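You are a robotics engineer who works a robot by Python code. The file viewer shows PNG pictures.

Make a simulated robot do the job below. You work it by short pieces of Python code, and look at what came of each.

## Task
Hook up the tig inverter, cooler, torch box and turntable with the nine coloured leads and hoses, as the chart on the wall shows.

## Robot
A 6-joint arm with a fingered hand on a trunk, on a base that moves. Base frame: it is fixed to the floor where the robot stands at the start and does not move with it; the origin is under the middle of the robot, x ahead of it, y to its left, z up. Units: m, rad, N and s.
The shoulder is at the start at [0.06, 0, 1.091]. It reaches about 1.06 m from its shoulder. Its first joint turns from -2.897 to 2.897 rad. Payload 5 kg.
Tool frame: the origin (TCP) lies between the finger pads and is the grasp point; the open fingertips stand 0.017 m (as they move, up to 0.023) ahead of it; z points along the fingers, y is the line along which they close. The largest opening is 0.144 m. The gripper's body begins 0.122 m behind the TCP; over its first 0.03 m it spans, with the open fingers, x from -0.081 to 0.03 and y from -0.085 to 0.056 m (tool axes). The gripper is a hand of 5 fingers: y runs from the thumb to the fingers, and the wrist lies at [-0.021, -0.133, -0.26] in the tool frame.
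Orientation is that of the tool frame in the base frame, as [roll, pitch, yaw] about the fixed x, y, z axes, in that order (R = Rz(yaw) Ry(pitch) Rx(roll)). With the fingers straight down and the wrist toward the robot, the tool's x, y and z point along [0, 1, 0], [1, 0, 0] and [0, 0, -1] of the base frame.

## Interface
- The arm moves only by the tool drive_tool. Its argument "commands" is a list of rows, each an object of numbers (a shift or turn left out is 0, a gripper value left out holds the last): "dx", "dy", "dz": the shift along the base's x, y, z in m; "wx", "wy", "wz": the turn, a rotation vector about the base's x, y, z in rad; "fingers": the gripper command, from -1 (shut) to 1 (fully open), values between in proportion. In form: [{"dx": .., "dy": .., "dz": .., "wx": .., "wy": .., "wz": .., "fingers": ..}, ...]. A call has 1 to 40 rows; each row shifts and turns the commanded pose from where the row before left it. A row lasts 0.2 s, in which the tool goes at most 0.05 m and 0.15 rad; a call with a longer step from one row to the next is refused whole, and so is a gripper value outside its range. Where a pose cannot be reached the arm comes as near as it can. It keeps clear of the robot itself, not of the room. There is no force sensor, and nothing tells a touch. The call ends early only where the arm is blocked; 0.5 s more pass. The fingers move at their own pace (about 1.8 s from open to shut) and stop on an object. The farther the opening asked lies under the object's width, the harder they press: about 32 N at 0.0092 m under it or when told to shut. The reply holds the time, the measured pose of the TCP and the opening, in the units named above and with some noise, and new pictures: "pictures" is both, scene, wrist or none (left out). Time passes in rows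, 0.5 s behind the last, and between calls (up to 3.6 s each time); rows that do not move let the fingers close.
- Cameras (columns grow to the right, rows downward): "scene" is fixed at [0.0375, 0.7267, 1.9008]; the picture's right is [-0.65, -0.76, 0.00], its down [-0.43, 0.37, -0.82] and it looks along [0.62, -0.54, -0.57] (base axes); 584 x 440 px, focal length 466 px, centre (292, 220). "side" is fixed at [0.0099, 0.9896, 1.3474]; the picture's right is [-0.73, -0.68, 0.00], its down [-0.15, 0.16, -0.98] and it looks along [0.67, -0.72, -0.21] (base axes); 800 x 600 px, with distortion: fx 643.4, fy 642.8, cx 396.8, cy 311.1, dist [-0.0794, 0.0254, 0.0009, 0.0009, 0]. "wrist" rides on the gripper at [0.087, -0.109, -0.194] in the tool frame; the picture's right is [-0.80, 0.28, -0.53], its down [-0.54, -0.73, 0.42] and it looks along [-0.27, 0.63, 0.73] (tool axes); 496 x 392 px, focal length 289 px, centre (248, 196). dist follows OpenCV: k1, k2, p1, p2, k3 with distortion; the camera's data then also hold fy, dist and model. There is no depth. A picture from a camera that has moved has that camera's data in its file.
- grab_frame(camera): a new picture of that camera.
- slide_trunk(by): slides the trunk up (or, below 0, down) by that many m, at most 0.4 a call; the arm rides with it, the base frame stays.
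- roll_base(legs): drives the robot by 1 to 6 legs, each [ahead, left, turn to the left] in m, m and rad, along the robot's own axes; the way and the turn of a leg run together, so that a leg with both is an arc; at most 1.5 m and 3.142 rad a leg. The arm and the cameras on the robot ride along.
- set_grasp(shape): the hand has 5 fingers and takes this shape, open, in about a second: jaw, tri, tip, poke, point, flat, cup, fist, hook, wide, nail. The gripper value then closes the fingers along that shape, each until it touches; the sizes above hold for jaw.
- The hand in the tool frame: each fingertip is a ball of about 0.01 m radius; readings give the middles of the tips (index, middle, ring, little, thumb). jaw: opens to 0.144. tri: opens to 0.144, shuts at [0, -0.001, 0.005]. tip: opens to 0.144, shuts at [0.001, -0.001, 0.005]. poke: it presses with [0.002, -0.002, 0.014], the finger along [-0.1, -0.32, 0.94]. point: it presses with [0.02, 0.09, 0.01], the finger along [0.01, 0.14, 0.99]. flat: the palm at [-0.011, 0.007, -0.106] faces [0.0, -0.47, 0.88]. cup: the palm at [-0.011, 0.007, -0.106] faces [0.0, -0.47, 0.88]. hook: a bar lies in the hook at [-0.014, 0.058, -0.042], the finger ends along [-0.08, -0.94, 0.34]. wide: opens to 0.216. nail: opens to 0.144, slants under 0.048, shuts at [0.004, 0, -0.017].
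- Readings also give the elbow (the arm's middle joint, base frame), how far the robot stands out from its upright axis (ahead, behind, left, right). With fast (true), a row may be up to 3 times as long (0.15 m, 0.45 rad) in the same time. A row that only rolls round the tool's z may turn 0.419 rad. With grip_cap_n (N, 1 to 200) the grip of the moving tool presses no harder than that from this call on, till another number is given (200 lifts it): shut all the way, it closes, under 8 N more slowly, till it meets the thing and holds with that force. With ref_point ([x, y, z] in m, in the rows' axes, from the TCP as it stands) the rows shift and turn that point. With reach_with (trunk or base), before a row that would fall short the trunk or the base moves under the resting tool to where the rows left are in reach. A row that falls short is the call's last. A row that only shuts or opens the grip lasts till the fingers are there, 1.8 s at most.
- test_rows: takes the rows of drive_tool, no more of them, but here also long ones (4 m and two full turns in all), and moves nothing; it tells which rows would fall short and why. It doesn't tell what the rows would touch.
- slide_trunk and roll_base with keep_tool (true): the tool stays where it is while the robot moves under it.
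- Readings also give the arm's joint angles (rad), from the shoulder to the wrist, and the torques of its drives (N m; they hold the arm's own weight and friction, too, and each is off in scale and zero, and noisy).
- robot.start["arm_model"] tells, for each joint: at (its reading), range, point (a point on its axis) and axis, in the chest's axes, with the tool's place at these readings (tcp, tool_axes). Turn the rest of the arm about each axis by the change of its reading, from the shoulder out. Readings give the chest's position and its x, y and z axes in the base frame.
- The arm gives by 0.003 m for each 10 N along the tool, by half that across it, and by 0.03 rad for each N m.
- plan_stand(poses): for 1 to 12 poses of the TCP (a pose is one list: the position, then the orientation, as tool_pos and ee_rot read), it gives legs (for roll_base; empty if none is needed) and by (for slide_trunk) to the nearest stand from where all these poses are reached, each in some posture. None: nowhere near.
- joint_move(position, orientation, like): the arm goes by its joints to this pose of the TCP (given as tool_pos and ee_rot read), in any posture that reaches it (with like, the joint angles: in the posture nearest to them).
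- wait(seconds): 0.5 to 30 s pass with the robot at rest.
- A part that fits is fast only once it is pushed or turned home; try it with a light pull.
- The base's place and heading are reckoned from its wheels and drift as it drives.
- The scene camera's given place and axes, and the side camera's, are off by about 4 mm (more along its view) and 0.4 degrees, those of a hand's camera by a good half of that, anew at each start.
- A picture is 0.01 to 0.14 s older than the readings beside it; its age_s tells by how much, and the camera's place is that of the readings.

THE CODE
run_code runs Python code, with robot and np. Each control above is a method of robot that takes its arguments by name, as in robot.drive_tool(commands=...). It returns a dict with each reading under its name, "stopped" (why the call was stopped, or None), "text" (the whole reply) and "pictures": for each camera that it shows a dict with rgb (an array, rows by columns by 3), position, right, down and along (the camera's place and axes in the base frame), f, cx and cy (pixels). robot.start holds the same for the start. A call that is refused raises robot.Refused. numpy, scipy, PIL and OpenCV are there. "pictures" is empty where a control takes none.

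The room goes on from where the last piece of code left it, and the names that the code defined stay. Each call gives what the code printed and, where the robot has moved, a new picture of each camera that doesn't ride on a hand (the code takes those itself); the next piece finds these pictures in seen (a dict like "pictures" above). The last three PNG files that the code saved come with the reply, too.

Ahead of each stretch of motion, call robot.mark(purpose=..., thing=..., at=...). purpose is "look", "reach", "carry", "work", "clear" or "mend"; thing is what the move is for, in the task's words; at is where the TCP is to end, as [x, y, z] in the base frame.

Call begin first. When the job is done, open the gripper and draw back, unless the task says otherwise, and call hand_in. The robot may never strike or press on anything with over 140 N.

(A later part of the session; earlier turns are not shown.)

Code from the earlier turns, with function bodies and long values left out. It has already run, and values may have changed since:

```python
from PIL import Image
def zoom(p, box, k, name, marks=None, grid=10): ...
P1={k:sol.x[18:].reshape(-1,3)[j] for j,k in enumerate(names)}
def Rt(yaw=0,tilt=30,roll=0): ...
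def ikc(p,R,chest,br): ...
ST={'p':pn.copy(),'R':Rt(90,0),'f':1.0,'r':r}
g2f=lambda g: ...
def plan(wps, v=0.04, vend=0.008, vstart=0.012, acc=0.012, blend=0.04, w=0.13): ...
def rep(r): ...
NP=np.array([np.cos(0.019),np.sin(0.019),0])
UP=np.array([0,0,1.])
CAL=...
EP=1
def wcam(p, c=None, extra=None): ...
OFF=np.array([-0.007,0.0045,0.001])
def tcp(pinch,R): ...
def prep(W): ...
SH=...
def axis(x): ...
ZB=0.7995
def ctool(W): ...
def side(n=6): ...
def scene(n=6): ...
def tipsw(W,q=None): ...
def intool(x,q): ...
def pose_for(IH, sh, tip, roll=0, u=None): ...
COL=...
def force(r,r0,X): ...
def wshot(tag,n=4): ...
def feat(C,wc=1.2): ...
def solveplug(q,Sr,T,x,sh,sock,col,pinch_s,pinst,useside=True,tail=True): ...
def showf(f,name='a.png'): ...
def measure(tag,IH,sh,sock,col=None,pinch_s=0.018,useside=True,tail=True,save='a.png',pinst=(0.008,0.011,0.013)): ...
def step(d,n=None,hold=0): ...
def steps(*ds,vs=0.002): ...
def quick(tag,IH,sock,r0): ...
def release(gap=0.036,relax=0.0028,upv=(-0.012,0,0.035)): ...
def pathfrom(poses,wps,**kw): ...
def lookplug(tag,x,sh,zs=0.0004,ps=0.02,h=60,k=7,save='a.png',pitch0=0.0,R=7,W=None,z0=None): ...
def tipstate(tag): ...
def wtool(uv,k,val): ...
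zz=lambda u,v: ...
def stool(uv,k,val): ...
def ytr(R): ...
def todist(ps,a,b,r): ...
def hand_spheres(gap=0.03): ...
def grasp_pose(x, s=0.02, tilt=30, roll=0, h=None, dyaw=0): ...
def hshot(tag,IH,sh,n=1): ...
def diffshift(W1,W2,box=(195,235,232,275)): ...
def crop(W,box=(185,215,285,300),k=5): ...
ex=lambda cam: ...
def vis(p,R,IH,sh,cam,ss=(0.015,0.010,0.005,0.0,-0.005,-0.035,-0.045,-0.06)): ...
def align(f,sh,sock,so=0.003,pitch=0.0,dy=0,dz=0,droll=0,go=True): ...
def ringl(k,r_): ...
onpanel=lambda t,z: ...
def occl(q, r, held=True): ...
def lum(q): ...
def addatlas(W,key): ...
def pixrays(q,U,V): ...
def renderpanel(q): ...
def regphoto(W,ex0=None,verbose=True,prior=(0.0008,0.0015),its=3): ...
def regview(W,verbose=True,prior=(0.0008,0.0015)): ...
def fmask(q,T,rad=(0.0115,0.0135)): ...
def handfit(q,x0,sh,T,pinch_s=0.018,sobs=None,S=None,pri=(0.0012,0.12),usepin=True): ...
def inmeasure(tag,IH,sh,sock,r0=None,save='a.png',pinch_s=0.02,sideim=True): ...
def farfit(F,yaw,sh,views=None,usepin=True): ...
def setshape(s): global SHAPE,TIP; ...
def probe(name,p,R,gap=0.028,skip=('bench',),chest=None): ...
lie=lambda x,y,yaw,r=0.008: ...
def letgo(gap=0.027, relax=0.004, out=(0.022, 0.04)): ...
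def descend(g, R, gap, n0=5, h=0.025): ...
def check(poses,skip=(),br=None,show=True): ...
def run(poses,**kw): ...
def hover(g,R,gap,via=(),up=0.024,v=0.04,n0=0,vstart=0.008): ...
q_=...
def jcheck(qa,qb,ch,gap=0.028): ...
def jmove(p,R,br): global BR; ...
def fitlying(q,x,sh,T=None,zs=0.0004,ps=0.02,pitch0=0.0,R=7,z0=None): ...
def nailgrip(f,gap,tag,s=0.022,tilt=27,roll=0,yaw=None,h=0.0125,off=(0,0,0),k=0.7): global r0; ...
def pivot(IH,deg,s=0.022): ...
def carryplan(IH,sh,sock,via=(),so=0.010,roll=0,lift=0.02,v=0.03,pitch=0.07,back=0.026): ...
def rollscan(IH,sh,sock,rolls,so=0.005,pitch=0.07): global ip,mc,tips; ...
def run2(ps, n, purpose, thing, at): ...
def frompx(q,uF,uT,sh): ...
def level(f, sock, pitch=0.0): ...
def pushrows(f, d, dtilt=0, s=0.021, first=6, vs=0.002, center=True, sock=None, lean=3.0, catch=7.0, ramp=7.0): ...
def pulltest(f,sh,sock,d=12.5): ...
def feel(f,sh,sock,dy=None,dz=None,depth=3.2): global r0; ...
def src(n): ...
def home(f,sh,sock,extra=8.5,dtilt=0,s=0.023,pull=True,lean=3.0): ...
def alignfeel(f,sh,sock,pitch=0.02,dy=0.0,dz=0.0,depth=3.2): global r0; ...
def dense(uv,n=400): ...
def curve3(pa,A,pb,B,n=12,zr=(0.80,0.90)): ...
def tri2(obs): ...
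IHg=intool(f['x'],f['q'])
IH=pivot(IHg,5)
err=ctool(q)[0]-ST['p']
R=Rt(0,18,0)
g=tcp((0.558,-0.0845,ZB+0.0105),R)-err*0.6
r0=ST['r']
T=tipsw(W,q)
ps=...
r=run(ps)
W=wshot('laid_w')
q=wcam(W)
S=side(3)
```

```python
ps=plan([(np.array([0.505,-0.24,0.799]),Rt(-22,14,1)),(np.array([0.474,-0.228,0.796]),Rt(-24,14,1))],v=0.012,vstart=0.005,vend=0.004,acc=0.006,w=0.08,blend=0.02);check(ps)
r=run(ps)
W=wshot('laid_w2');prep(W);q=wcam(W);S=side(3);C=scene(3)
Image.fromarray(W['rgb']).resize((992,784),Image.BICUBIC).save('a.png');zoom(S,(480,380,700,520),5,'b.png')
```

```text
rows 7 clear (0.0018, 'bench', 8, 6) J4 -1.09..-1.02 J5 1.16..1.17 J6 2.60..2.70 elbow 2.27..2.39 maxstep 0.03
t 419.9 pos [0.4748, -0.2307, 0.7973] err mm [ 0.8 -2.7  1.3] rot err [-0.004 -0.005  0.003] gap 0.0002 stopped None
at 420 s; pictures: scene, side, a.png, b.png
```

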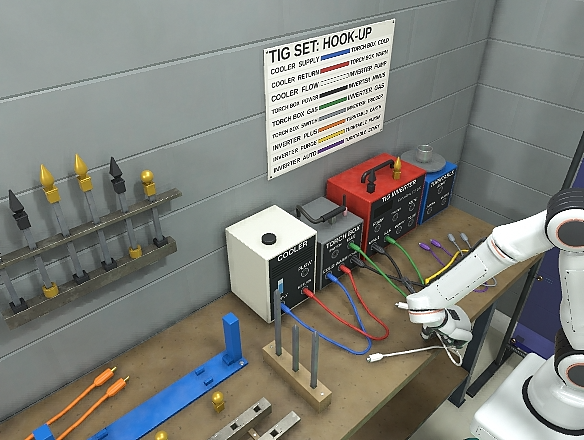

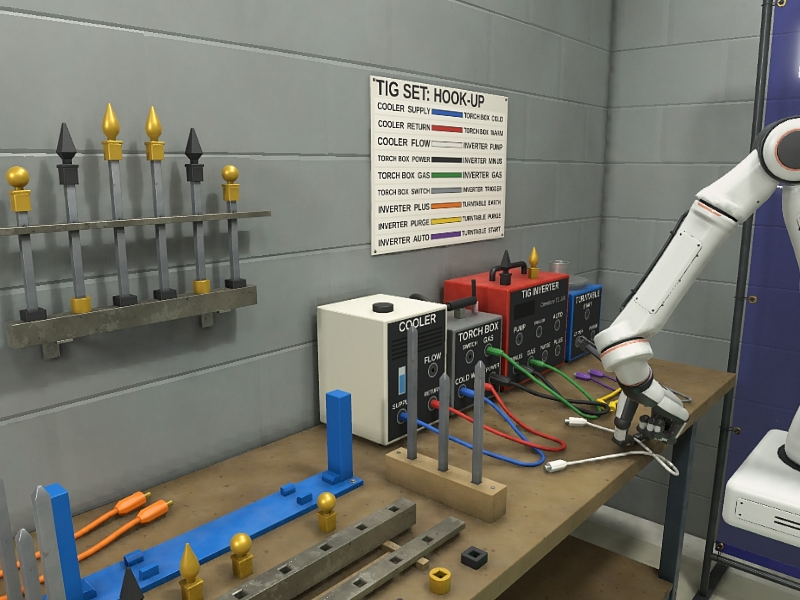

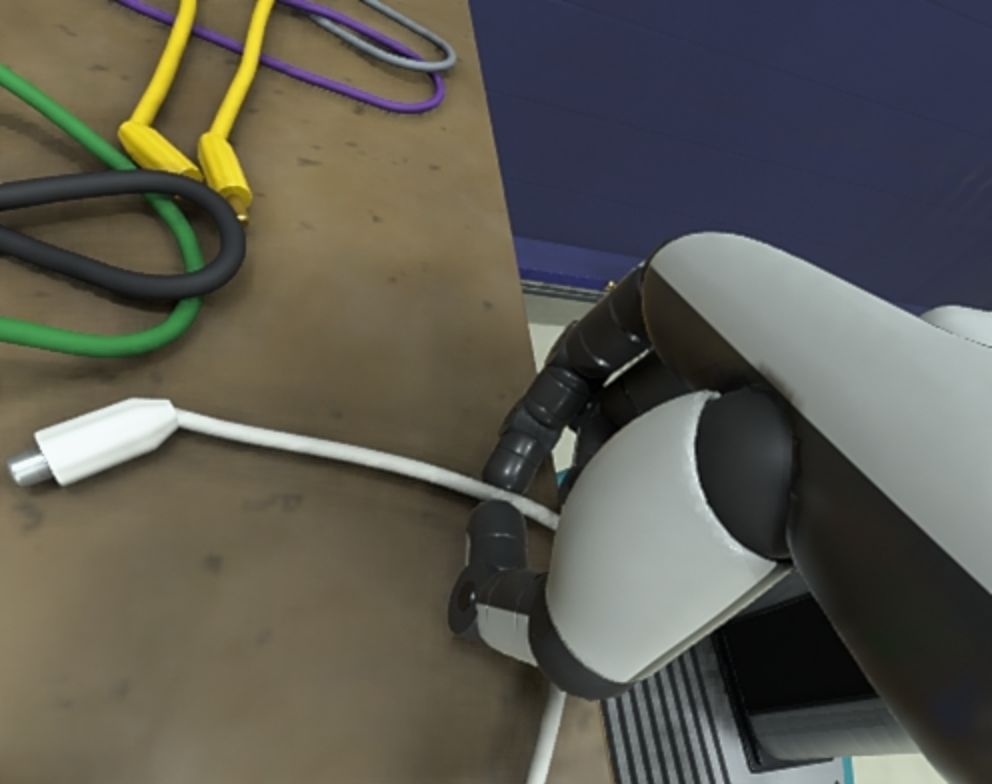

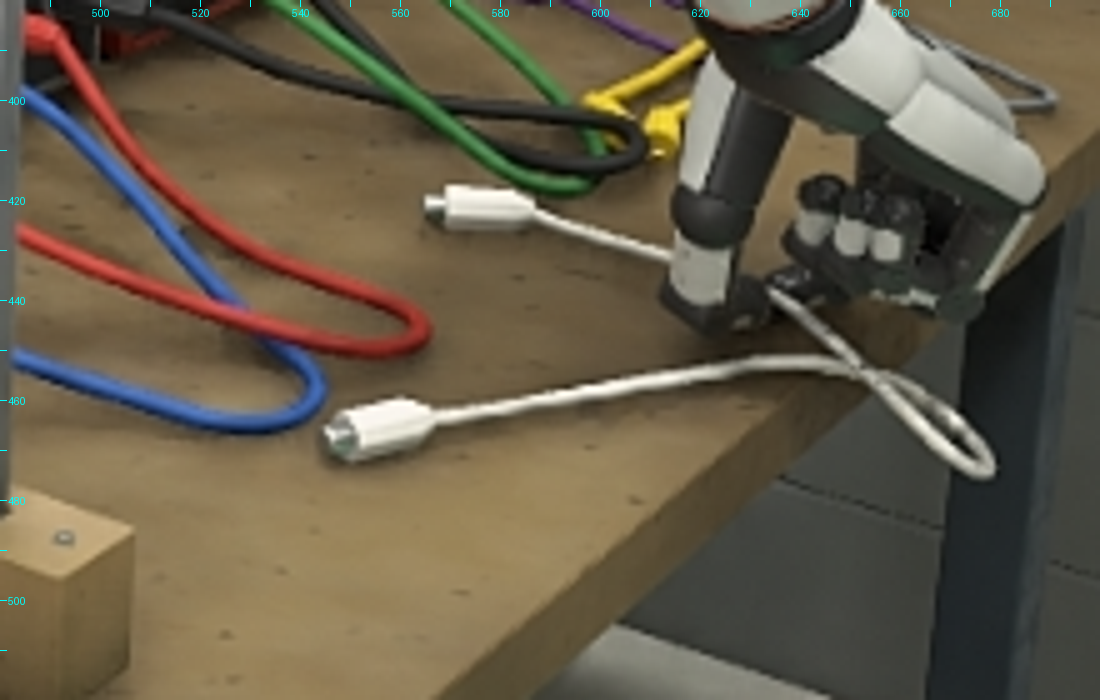

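```python
sh=SH['sig'];print(sh,COL)
fw=lookplug('x',frompx(q,(25,229),(86,207),sh),sh,W=W,save=None)
p=ST['p']+[0.002,0.012,-0.001];R=Rt(-17,14,0)
ps=plan([(p,R)],v=0.006,vstart=0.004,vend=0.003,w=0.05)
x=fw['x'].copy();x[3]=np.radians(15);g,Rg=grasp_pose(x,s=0.02,tilt=23,h=0.0105)
ps+=[(p,R,g2f(0.014))]
ps=pathfrom(ps,[(p+[0.003,0,0.025],R,0.02,0.012),(g+[-0.04,0.008,0.05],Rt(8,21,2),0.03),(g+[-0.005,0.004,0.036],Rg,0.03,0.015)],v=0.03,vstart=0.006,vend=0.005);check(ps)
robot.mark(purpose='reach',thing='white lead plug',at=g.round(3).tolist())
r=run(ps)
f=lookplug('hov_w2e',x,sh,h=80,k=5,R=14)
Image.fromarray(f['W']['rgb']).resize((992,784),Image.BICUBIC).save('b.png')
```

```text
{'rp': 0.0053, 'lp': 0.0096, 'rb': 0.0097, 'lc': 0.0285, 'lb': 0.038, 'rt': 0.0045, 'gold': 0} {'green': (60, 140, 70), 'blue': (50, 100, 210), 'red': (200, 50, 50), 'yellow': (230, 200, 40), 'orange': (240, 120, 40), 'purple': (120, 60, 160)}
plug [ 0.6251 -0.2401  0.809   0.5804  0.0131] yaw 33.3 moved [-0.   0.5 -0.2] [0.11] arm err [-0.1 -1.3  0.6]
rows 14 clear (0.0006, 'bench', 8, 2) J4 -1.62..-1.04 J5 0.74..1.19 J6 2.57..2.72 elbow 2.40..2.46 maxstep 0.10
t 423.7 pos [0.6044, -0.2405, 0.8307] err mm [ 0.8 -1.  -1.3] rot err [-0.005  0.004  0.003] gap 0.0283 stopped None
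reg ['POWER', 'MINUS', 'IGAS', 'IPURGE', 'PLUS'] ex [-0.3 -0.4 -1.3 -0.5  0.9  0.4] px 0.04
plug [ 0.6255 -0.2404  0.8091  0.5077 -0.0062] yaw 29.1 moved [ 0.3 -0.3  0.2] [0.14] arm err [ 1.4 -0.8 -1.4]
at 424 s; pictures: scene, side, a.png, b.png
```

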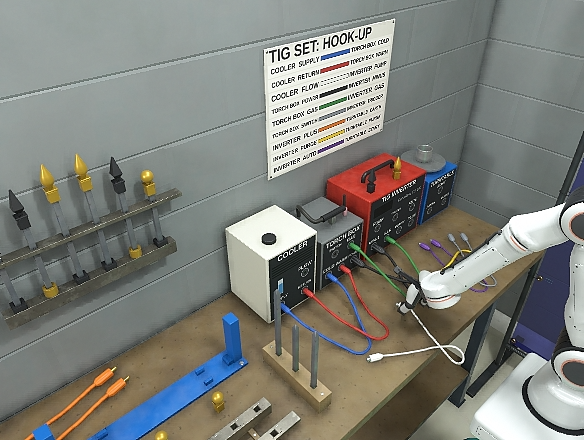

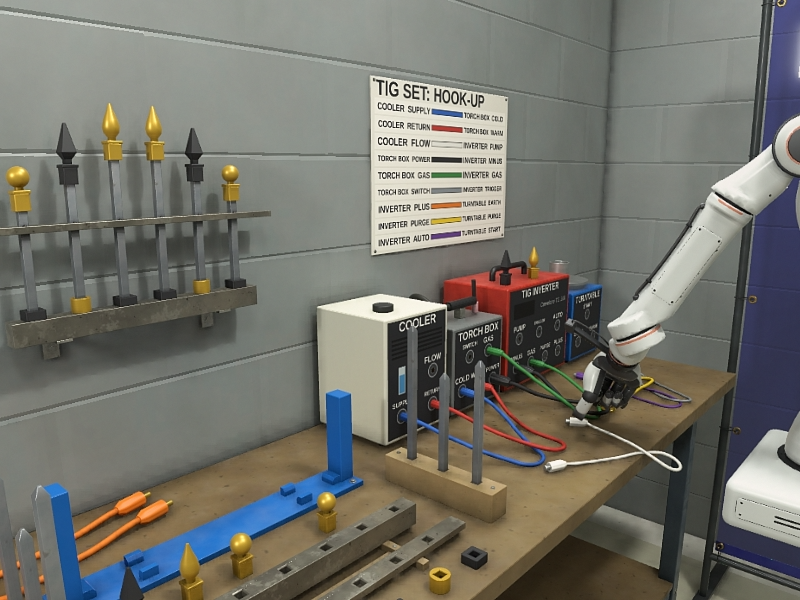

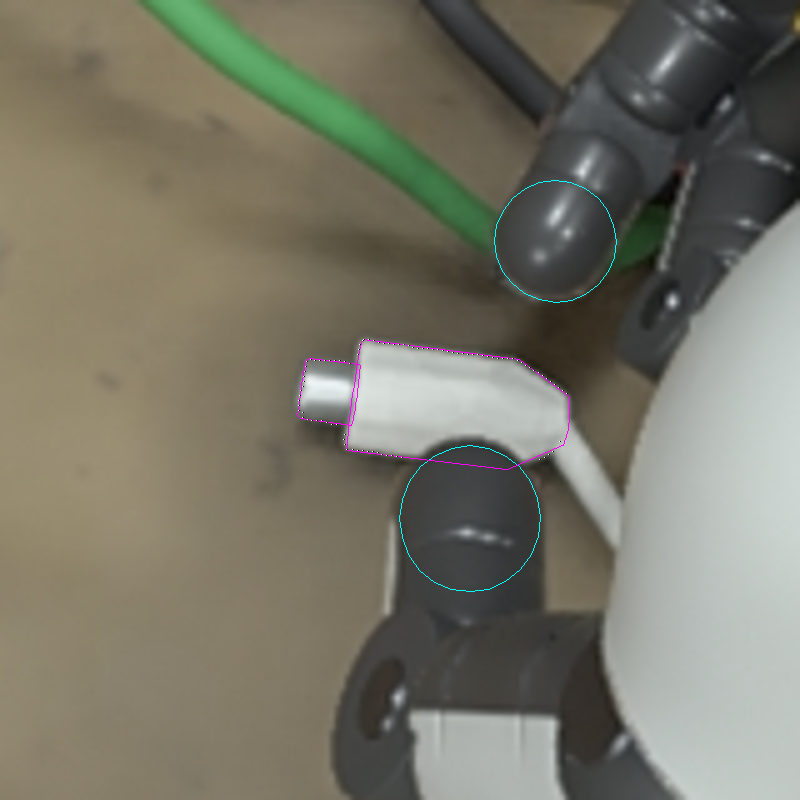

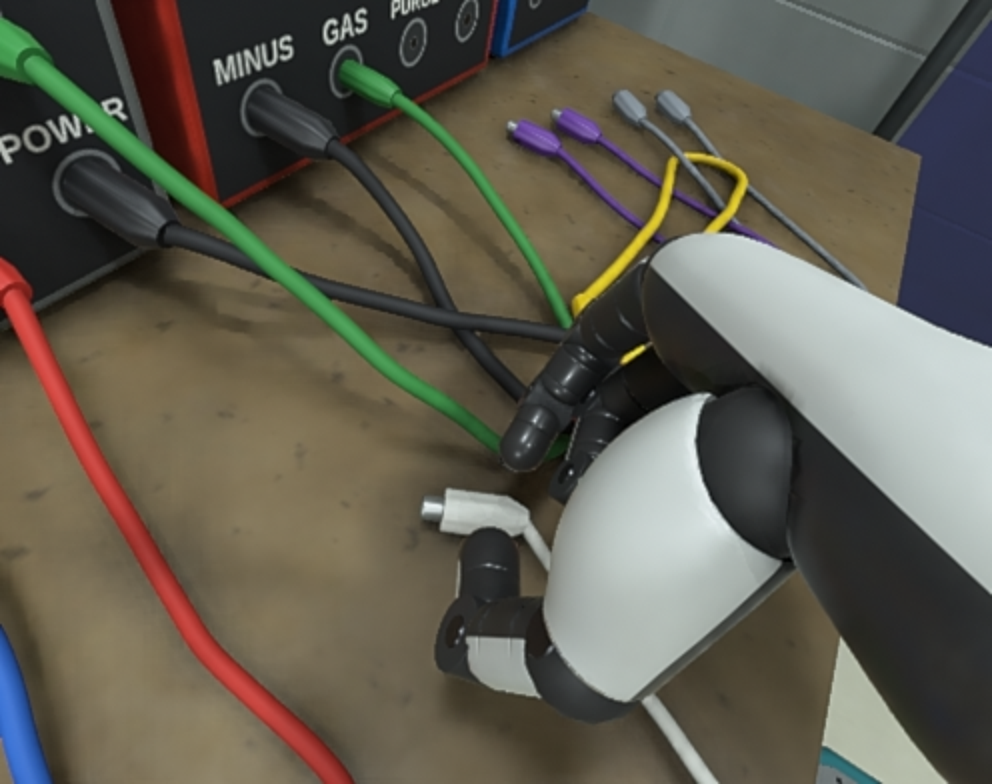

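```python
g,R=grasp_pose(f['x'],s=0.02,tilt=23,h=0.0105,dyaw=-4);probe('w2',g,R)
q_=ikc(g,R,np.array(ST['r']['chest position']),1);assert q_[3]<2.555 and abs(q_[6])<2.97,q_
f=nailgrip(f,0.029,'grip_w2e',s=0.02,tilt=23,roll=0,yaw=25,h=0.0105)
T=f['T'];print('along',((T-f['x'][:3])@axis(f['x'])*1e3).round(1));IHg=f['IH'];print(IHg)
IH=pivot(IHg,3,s=0.02);rollscan(IH,sh,'FLOW',(25,32,38,44,50),pitch=0.04)
```

```text
w2 [ 0.61  -0.248  0.796] [25.1 23.  -0. ] J1 0.25 el 2.48 J4 1.41 J5 -0.60 J6 0.17 (0.2086, 'tbox', 3) | J1 0.25 el 2.48 J4 -2.04 J5 0.60 J6 3.00 (0.2086, 'tbox', 3)
Traceback (most recent call last):
  File "code213", line 2, in <module>
    q_=ikc(g,R,np.array(ST['r']['chest position']),1);assert q_[3]<2.555 and abs(q_[6])<2.97,q_
                                                             ^^^^^^^^^^^^^^^^^^^^^^^^^^^^^^^
AssertionError: [-0.115   0.2474  0.      2.4822 -2.0355  0.601   3.0044]
at 424 s; pictures: none, as the robot has not moved
```

```python
for ch in([0.063,-0.215,1.053],[0.063,-0.215,1.0],[0.063,-0.215,0.96],[-0.04,-0.215,1.0]):
    print(ch)
    for ti,ro,yw in((23,0,27),(21,1,27)):
        g,R=grasp_pose(f['x'],s=0.02,tilt=ti,roll=ro,h=0.0105,dyaw=yw-29);probe('w2',g,R,chest=ch)
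    probe('w1',np.array([0.53,0.0,0.796]),Rt(60,24,0),chest=ch);probe('w1',np.array([0.54,-0.01,0.796]),Rt(90,24,0),chest=ch)
    for k,ro in(('FLOW',40),('PUMP',20)):probe(k,P1[k]-NP*0.02-UP*0.012,Rt(2,24,ro),chest=ch)
print(CAL['ep'],EP,OFF);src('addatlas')
```

```text
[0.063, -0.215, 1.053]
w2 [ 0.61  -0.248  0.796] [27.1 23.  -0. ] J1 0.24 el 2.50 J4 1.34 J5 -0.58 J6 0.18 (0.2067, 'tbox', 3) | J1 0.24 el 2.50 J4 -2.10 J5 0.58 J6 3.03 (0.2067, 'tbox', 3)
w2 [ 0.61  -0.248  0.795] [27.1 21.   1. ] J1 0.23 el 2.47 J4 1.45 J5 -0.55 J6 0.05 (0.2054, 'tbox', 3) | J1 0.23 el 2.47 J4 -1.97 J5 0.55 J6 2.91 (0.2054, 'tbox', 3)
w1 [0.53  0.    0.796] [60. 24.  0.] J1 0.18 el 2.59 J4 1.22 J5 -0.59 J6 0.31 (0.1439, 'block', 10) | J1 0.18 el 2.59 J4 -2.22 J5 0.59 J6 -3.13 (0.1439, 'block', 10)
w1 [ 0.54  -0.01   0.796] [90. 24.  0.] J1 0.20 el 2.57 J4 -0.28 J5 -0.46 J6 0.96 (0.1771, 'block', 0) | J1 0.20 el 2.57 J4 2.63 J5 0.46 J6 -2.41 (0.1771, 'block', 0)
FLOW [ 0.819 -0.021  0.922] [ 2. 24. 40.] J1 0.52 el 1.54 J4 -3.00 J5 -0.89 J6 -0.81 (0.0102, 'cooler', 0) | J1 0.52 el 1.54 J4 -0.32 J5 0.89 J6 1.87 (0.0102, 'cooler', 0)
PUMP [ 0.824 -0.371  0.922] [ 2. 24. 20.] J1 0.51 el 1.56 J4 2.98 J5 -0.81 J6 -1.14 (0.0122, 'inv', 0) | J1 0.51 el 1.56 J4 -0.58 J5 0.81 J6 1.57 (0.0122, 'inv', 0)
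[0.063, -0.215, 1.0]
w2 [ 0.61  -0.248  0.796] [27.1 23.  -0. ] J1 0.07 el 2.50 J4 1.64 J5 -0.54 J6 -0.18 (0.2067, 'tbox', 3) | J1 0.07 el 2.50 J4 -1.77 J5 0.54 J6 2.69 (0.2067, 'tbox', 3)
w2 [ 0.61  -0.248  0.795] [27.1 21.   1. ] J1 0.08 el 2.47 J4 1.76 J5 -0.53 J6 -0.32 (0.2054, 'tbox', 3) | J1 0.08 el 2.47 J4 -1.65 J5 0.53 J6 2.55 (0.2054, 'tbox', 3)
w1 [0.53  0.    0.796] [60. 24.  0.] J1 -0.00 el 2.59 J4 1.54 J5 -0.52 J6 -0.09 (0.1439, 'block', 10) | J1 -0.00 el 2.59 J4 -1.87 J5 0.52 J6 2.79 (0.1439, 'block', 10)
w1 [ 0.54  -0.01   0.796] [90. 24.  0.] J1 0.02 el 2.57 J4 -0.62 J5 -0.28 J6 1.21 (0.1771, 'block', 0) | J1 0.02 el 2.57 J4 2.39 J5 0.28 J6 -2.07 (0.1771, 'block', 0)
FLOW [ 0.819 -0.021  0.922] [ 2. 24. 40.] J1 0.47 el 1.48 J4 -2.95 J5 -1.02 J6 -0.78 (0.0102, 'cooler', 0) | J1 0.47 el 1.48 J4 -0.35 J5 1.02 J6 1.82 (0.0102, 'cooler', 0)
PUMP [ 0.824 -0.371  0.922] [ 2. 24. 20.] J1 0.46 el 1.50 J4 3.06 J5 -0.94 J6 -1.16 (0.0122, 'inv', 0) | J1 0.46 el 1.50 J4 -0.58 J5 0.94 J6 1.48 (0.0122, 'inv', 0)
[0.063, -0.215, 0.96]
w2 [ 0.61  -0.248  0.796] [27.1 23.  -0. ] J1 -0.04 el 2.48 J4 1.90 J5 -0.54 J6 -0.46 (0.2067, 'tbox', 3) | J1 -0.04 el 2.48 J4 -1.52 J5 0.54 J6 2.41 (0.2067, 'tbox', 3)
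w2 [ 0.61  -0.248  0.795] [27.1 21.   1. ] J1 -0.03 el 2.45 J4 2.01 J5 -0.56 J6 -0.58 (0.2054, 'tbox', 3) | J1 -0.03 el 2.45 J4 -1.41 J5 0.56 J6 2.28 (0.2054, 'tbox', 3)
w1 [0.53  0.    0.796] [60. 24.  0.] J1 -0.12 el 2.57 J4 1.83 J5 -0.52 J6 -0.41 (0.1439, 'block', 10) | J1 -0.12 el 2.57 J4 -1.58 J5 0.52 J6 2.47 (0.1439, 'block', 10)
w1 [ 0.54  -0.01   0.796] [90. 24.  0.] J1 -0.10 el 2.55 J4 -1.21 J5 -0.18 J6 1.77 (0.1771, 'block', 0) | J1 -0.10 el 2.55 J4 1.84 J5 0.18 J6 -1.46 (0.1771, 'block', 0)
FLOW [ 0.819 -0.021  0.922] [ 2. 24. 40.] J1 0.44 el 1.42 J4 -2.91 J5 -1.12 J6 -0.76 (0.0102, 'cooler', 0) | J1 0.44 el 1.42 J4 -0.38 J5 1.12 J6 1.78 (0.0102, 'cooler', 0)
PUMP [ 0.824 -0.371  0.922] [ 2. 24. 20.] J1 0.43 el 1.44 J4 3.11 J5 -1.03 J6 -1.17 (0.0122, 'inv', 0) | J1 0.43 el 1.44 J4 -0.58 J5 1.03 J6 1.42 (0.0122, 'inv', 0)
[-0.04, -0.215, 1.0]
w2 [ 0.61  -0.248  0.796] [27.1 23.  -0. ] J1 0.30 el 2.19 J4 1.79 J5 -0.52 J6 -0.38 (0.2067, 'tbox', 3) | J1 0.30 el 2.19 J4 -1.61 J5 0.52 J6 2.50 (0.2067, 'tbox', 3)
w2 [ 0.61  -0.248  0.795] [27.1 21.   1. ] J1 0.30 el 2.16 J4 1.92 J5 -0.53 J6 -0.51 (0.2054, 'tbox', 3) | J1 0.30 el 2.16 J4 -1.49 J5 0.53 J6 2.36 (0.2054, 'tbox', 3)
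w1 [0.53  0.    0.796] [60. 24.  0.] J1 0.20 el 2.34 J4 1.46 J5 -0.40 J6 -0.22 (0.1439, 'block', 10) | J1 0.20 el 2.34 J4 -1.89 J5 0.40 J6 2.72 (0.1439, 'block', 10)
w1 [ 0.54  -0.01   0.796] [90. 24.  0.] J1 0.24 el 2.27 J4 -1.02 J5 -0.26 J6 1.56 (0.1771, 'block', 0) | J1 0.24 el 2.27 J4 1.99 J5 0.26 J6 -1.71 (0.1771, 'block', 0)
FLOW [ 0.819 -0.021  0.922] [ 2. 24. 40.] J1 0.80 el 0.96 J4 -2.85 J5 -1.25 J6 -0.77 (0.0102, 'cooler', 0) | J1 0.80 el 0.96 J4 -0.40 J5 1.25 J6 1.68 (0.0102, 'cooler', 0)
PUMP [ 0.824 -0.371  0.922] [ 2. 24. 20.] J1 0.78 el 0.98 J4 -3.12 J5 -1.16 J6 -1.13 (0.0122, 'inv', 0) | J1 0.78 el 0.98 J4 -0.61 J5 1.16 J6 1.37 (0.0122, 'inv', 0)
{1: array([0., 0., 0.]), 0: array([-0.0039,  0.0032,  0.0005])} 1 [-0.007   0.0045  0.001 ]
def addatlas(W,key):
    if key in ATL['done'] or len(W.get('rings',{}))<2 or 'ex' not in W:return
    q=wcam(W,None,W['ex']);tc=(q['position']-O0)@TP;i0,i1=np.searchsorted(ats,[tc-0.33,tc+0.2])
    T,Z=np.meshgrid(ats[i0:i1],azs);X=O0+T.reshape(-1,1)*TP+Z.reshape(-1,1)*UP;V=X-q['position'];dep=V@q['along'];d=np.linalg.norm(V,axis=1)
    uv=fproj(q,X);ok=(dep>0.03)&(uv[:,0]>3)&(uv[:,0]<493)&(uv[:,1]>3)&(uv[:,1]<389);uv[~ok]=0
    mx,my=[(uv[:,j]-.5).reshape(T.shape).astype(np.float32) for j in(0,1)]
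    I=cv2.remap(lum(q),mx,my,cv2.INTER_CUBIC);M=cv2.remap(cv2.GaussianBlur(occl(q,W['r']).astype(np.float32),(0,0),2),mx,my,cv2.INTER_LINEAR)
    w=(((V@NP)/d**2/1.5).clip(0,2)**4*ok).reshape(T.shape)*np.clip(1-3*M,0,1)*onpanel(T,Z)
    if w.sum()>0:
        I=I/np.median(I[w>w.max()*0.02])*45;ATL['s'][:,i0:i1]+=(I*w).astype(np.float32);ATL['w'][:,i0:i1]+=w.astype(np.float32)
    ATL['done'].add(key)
at 424 s; pictures: none, as the robot has not moved
```

```python
r=robot.slide_trunk(by=-0.055,keep_tool=True);rep(r);print(r['chest position'],r['joint angles'])
f=lookplug('hov_w2f',f['x'],sh,h=60,k=6)
```

```text
t 425.2 pos [0.6043, -0.2397, 0.8321] err mm [ 0.7 -0.2  0.1] rot err [-0.005  0.002  0.   ] gap 0.0283 stopped None
[0.0614, -0.2158, 0.996] [-0.211, 0.01, 0.0, 2.424, -1.421, 0.792, 2.435]
reg ['POWER', 'MINUS', 'IGAS', 'IPURGE', 'PLUS'] ex [-0.4 -0.4 -1.2  1.8  1.1 -0.6] px 0.05
plug [ 0.6255 -0.2402  0.8092  0.5116 -0.0007] yaw 29.3 moved [0.  0.2 0.1] [0.14] arm err [ 0.5 -0.7 -0.8]
at 425 s; pictures: scene, side, a.png
```

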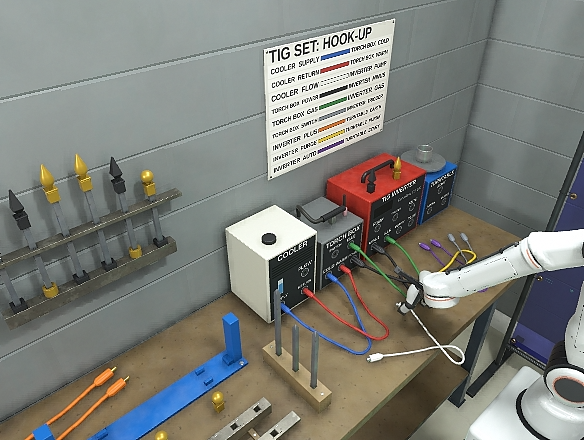

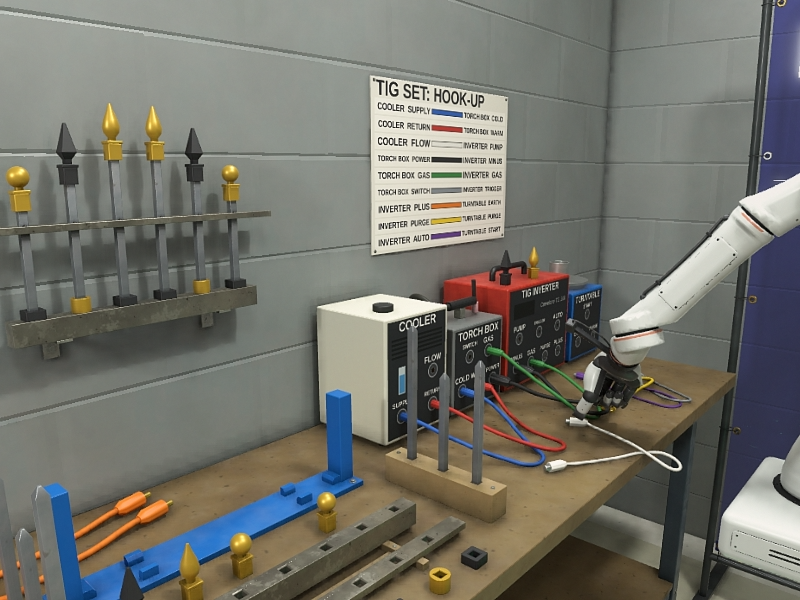

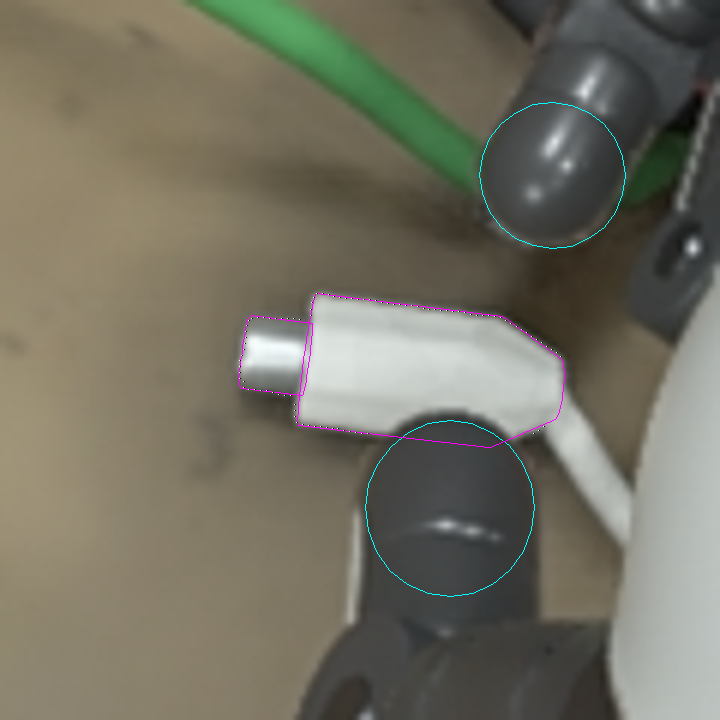

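```python
f=nailgrip(f,0.029,'grip_w2e',s=0.021,tilt=24,roll=0,yaw=28,h=0.0108)
T=f['T'];print('along',((T-f['x'][:3])@axis(f['x'])*1e3).round(1));IHg=f['IH'];print(IHg)
IH=pivot(IHg,3,s=0.02);rollscan(IH,sh,'FLOW',(25,32,38,44,50),pitch=0.04)
```

```text
rows 6 clear (0.2074, 'tbox', 3, 2) J4 -1.83..-1.48 J5 0.51..0.70 J6 2.46..2.74 elbow 2.45..2.51 maxstep 0.15
t 429.5 pos [0.6106, -0.2491, 0.7977] err mm [ 1.2 -1.6  3.3] rot err [-0.006 -0.01   0.001] gap 0.0211 stopped None
tips [[0.0042, 0.0227, -0.0177], [0.0032, -0.0142, -0.0191]] force [ 9.4 -2.2 -0.1]
reg ['POWER', 'MINUS', 'IGAS', 'IPURGE'] ex [-0.2 -0.1 -1.1 -1.4  0.9  0.5] px 0.04
plug [ 0.6281 -0.2478  0.8091  0.4087 -0.018 ] yaw 23.4 moved [ 2.6 -7.6 -0.1] [0.18] arm err [ 2.2 -1.6  2.3]
tips over bench mm [15.3 15.7]
IH [18.9  6.8 -5.1] [0.9008 0.0812 0.4266]
along [-17.4 -21.9]
(array([ 0.0189,  0.0068, -0.0051]), array([0.9008, 0.0812, 0.4266]))
25 [ 7.  27.  24.8] side [-4.2 -4.  -4.3 -4.2 12.6 12.7] scene [-10.4 -11.7]
rows 1 clear (0.0019, 'cooler', 0, 0) J4 -0.72..-0.72 J5 1.11..1.11 J6 1.96..1.96 elbow 1.41..1.41 maxstep 0.00
32 [ 7.7 27.9 31.8] side [ 1.3  0.7 -0.1 -1.6 12.8 12.7] scene [ -9.5 -11.8]
rows 1 clear (0.0019, 'cooler', 0, 0) J4 -0.54..-0.54 J5 1.01..1.01 J6 1.90..1.90 elbow 1.45..1.45 maxstep 0.00
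38 [ 8.5 28.9 37.7] side [ 5.3  4.1  2.9  0.3 13.1 12.7] scene [ -9.  -11.3]
rows 1 clear (0.0018, 'cooler', 0, 0) J4 -0.38..-0.38 J5 0.94..0.94 J6 1.83..1.83 elbow 1.49..1.49 maxstep 0.00
44 [ 9.5 30.  43.7] side [ 8.1  7.   5.   2.2 13.3 12.7] scene [ -8.9 -11.3]
rows 1 clear (0.0018, 'cooler', 0, 0) J4 -0.21..-0.21 J5 0.89..0.89 J6 1.73..1.73 elbow 1.52..1.52 maxstep 0.00
50 [10.7 31.4 49.6] side [10.4  8.7  6.7  3.9 13.5 12.7] scene [-6.4 -7.6]
rows 1 clear (0.0017, 'cooler', 0, 0) J4 -0.03..-0.03 J5 0.85..0.85 J6 1.61..1.61 elbow 1.55..1.55 maxstep 0.00
at 429 s; pictures: scene, side, a.png
```

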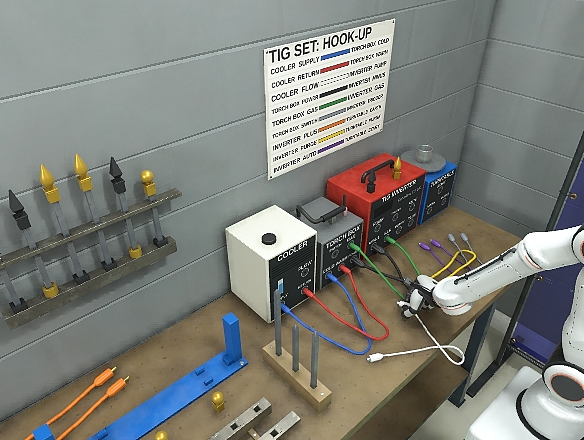

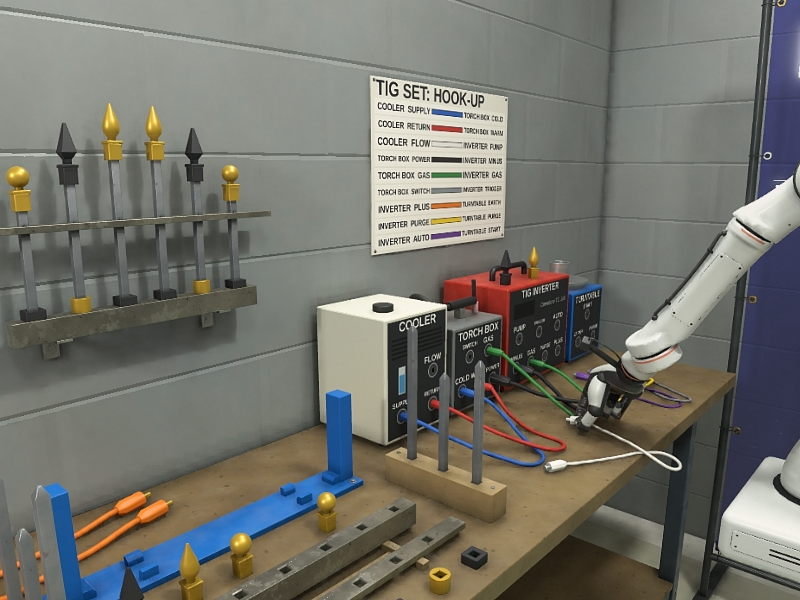

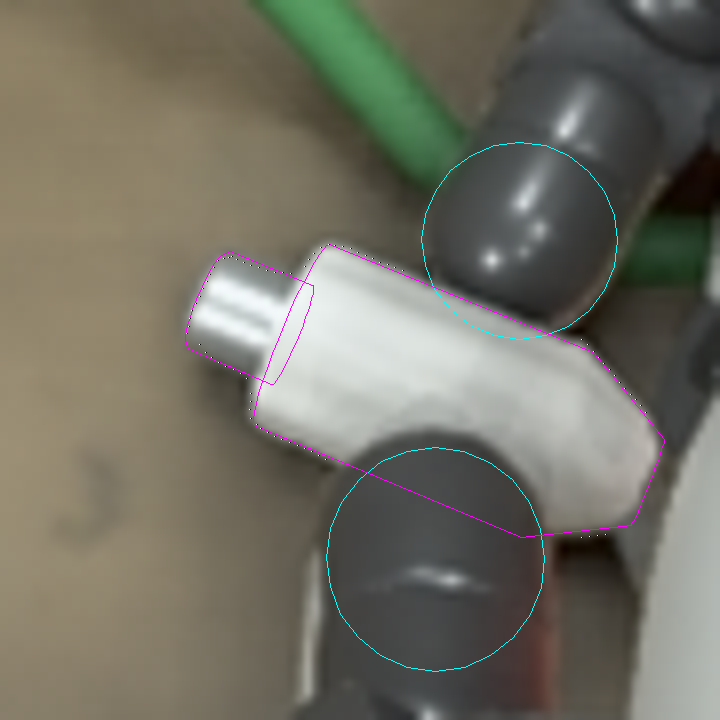

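```python
x=f['x'].copy();lf=np.array([-np.sin(x[3]),np.cos(x[3]),0]);d=lf*0.024
p=ST['p']+d+[0,0,0.003];R=ST['R'].copy()
ps=plan([(ST['p']+lf*0.004+[0,0,0.004],),(p,)],v=0.008,vstart=0.004,vend=0.004,blend=0.004)+[(p,R,g2f(0.029))];check(ps,skip=('bench',))
robot.mark(purpose='mend',thing='white lead plug, gripped too shallow',at=p.round(3).tolist())
r=run(ps)
x[:3]+=d;f=lookplug('slid_w2',x,sh,h=50,k=7,R=9);print((f['T']-[0,0,ZB])*1e3)
```

```text
rows 5 clear (0.2106, 'tbox', 3, 0) J4 -1.79..-1.76 J5 0.52..0.56 J6 2.71..2.71 elbow 2.51..2.53 maxstep 0.02
t 431.3 pos [0.6009, -0.2265, 0.7958] err mm [ 1.1 -1.  -1.6] rot err [-0.003 -0.002  0.003] gap 0.0285 stopped None
reg ['WARM', 'POWER', 'MINUS'] ex [-1.3  0.5 -0.6  0.3  1.  -0.2] px 0.04
plug [ 0.6169 -0.2244  0.809   0.4009 -0.0246] yaw 23.0 moved [-1.7  1.4 -0.1] [0.14] arm err [ 0.8 -1.2 -1.2]
[[ 608.8788 -250.7239   12.7485]
 [ 584.2755 -206.3848   14.0802]]
at 431 s; pictures: scene, side, a.png
```

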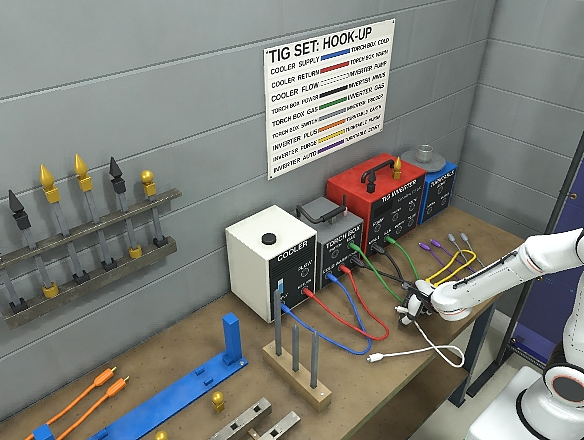

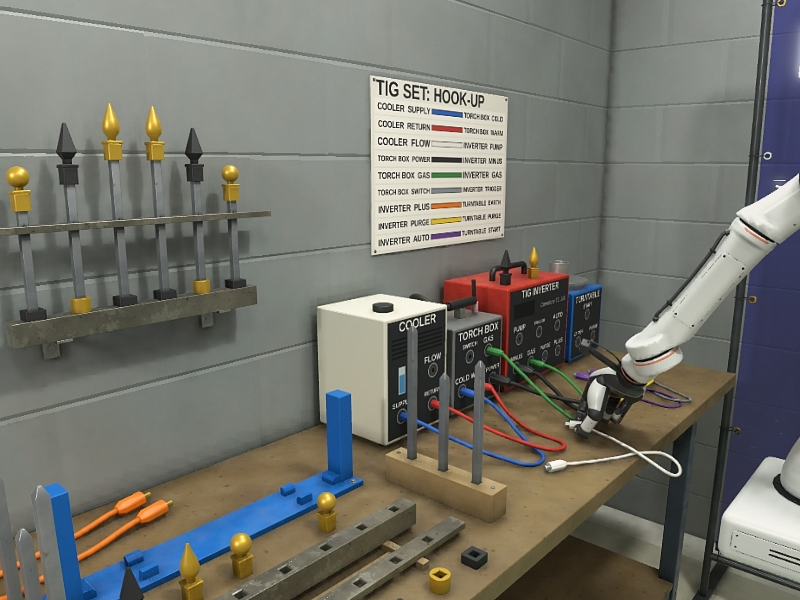

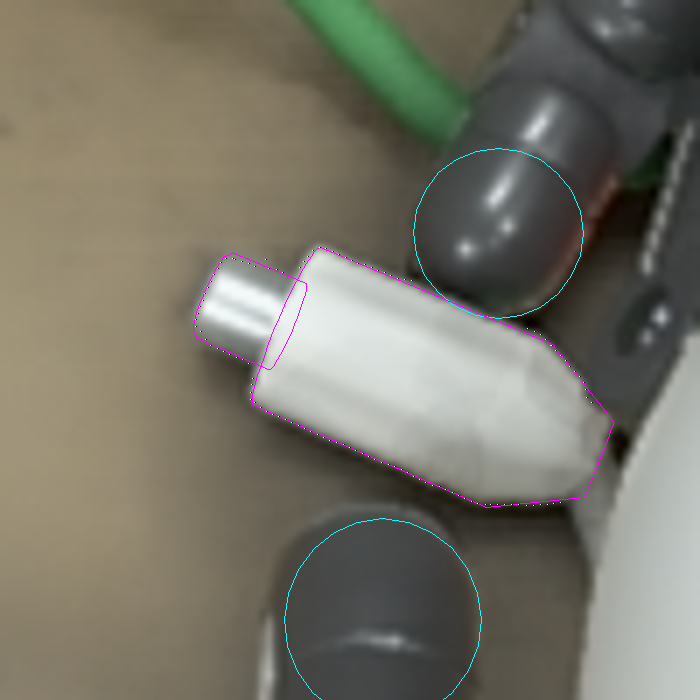

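```python
R=Rt(23,24,0);u=axis(f['x']);g=ST['p']-u*0.0022+[0,0,-0.0018];r0=ST['r']
r=run([(g,R,g2f(0.025)),(g,R,-1.0)],grip_cap_n=5);print(np.array(r['fingertips'])[[0,4]].tolist(),force(r,r0,g)[0])
x=f['x'].copy();x[:3]+=lf*0.003
f=lookplug('grip_w2f',x,sh,h=45,k=8,zs=0.0007,ps=0.015);T=f['T'];print(((T[:,2]-ZB)*1e3).round(1),'along',((T-f['x'][:3])@axis(f['x'])*1e3).round(1))
IHg=intool(f['x'],f['q']);print(IHg)
IH=pivot(IHg,3,s=0.02);rollscan(IH,sh,'FLOW',(32,38,44,50),pitch=0.04)
```

```text
t 433.4 pos [0.599, -0.2269, 0.7952] err mm [ 1.2 -0.5 -0.5] rot err [-0.011 -0.006  0.003] gap 0.0194 stopped None
[[0.0045, 0.0235, -0.0161], [0.0025, -0.0157, -0.0193]] [ 1.  -0.5  2.6]
frames differ [44.  2.  2.  2.  0.]
reg ['POWER', 'MINUS'] ex [ 0.2  0.5 -0.8  0.3  0.5  0.9] px 0.02
plug [ 0.6166 -0.2243  0.8093  0.4633 -0.0198] yaw 26.5 moved [ 0.9 -2.6  0.3] [0.14] arm err [ 2.6 -0.8 -0.3]
[12.7 14.3] along [-19.7 -20.6]
(array([ 0.0203,  0.0039, -0.0062]), array([ 0.9044, -0.0582,  0.4227]))
32 [-1.7 22.7 31.8] side [-1.1 -1.6 -2.3 -3.5 11.7 10.1] scene [-10.8  -8.8]
rows 1 clear (0.0042, 'cooler', 10, 0) J4 -0.60..-0.60 J5 1.20..1.20 J6 1.94..1.94 elbow 1.34..1.34 maxstep 0.00
38 [-1.6 22.4 37.8] side [ 2.5  1.5  0.8 -1.4 11.7 10.1] scene [-10.8  -8.8]
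rows 1 clear (0.0043, 'cooler', 10, 0) J4 -0.45..-0.45 J5 1.13..1.13 J6 1.89..1.89 elbow 1.38..1.38 maxstep 0.00
44 [-1.6 22.  43.8] side [ 5.4  4.5  2.8  0.6 11.7 10.1] scene [-10.1 -10.9]
rows 1 clear (0.0044, 'cooler', 10, 0) J4 -0.30..-0.30 J5 1.07..1.07 J6 1.81..1.81 elbow 1.41..1.41 maxstep 0.00
50 [-1.6 21.7 49.7] side [ 8.2  6.6  4.8  2.5 11.7 10.1] scene [-9.3 -8.9]
rows 1 clear (0.0045, 'cooler', 10, 0) J4 -0.14..-0.14 J5 1.02..1.02 J6 1.72..1.72 elbow 1.44..1.44 maxstep 0.00
at 434 s; pictures: scene, side, a.png
```

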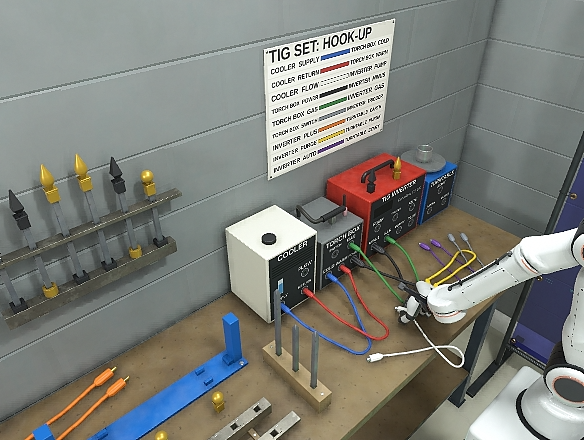

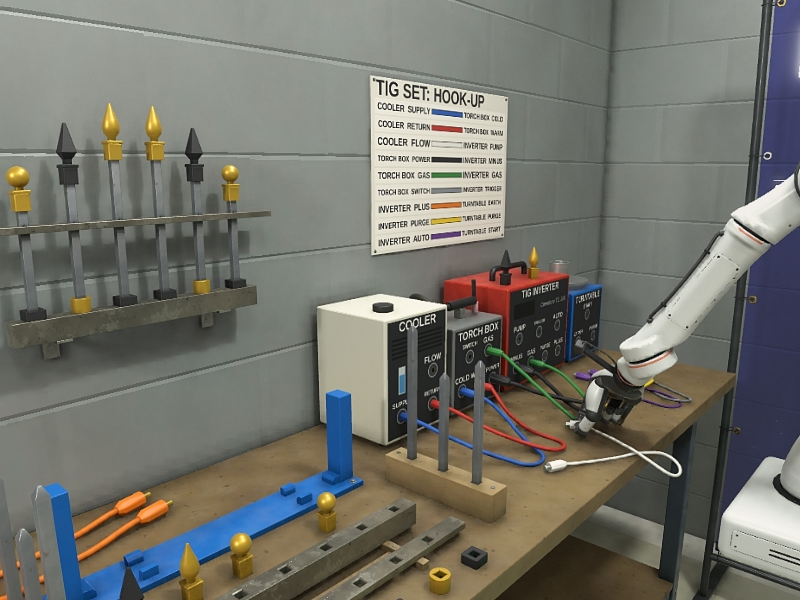

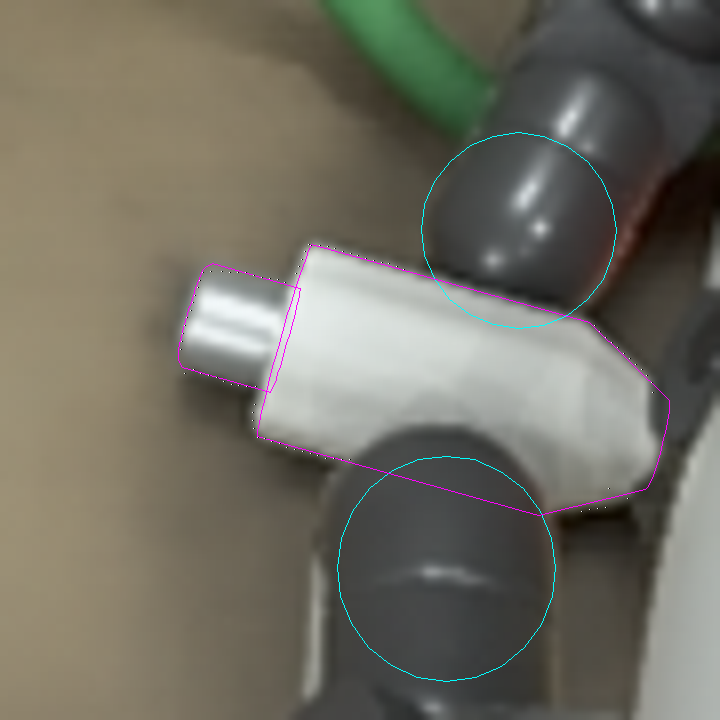

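```python
IH=(IH[0]-[0,0.003,0],IH[1])
u=axis(np.r_[0,0,0,CAL['ang'],0.04]);pS,RS=pose_for(IH,sh,P1['FLOW']-NP*0.011,roll=42,u=u)
ps=plan([(ST['p']+[0,0.002,0.02],None,None,0.008),(np.array([0.65,-0.18,0.885]),Rt(14,23,16)),(np.array([0.735,-0.05,0.925]),RS),(pS-NP*0.014,RS,None,0.012),(pS,RS,None,0.006)],v=0.028,vend=0.003,vstart=0.005,acc=0.008)
check(ps[2:]+[(pS+NP*0.024,RS,-1)])
robot.mark(purpose='carry',thing='white lead plug to COOLER FLOW',at=pS.round(3).tolist())
r=run(ps,grip_cap_n=200)
COL['white']=(235,235,230)
f=measure('so_FLOW',IH,sh,'FLOW',None,pinch_s=0.02,pinst=(0.004,0.007))
```

```text
rows 21 clear (0.004, 'cooler', 10, 20) J4 -1.54..-0.30 J5 0.65..1.08 J6 1.84..2.55 elbow 1.41..2.49 maxstep 0.21
t 439.0 pos [0.803, -0.0109, 0.9245] err mm [ 0.6 -0.7  1.1] rot err [-0.001 -0.003 -0.   ] gap 0.0164 stopped None
photo reg n 2345 ex [ 0.4 -0.1 -0.4 -0.5 -1.  -0.7] corr 0.951
wrist only [-9.1 -2.7  1.8] [0.2 5.3] [0.1] 55.7
with side  [-9.1 -2.  -1. ] [ 1.6 -0.8] [0.1] 54.3 [0.12, -0.08]
tool tilt 16.3 fingers [[0.0037, 0.0204, -0.0167], [0.0042, -0.0121, -0.0178]] arm err [1.8 0.1 0.5]
at 439 s; pictures: scene, side, a.png
```

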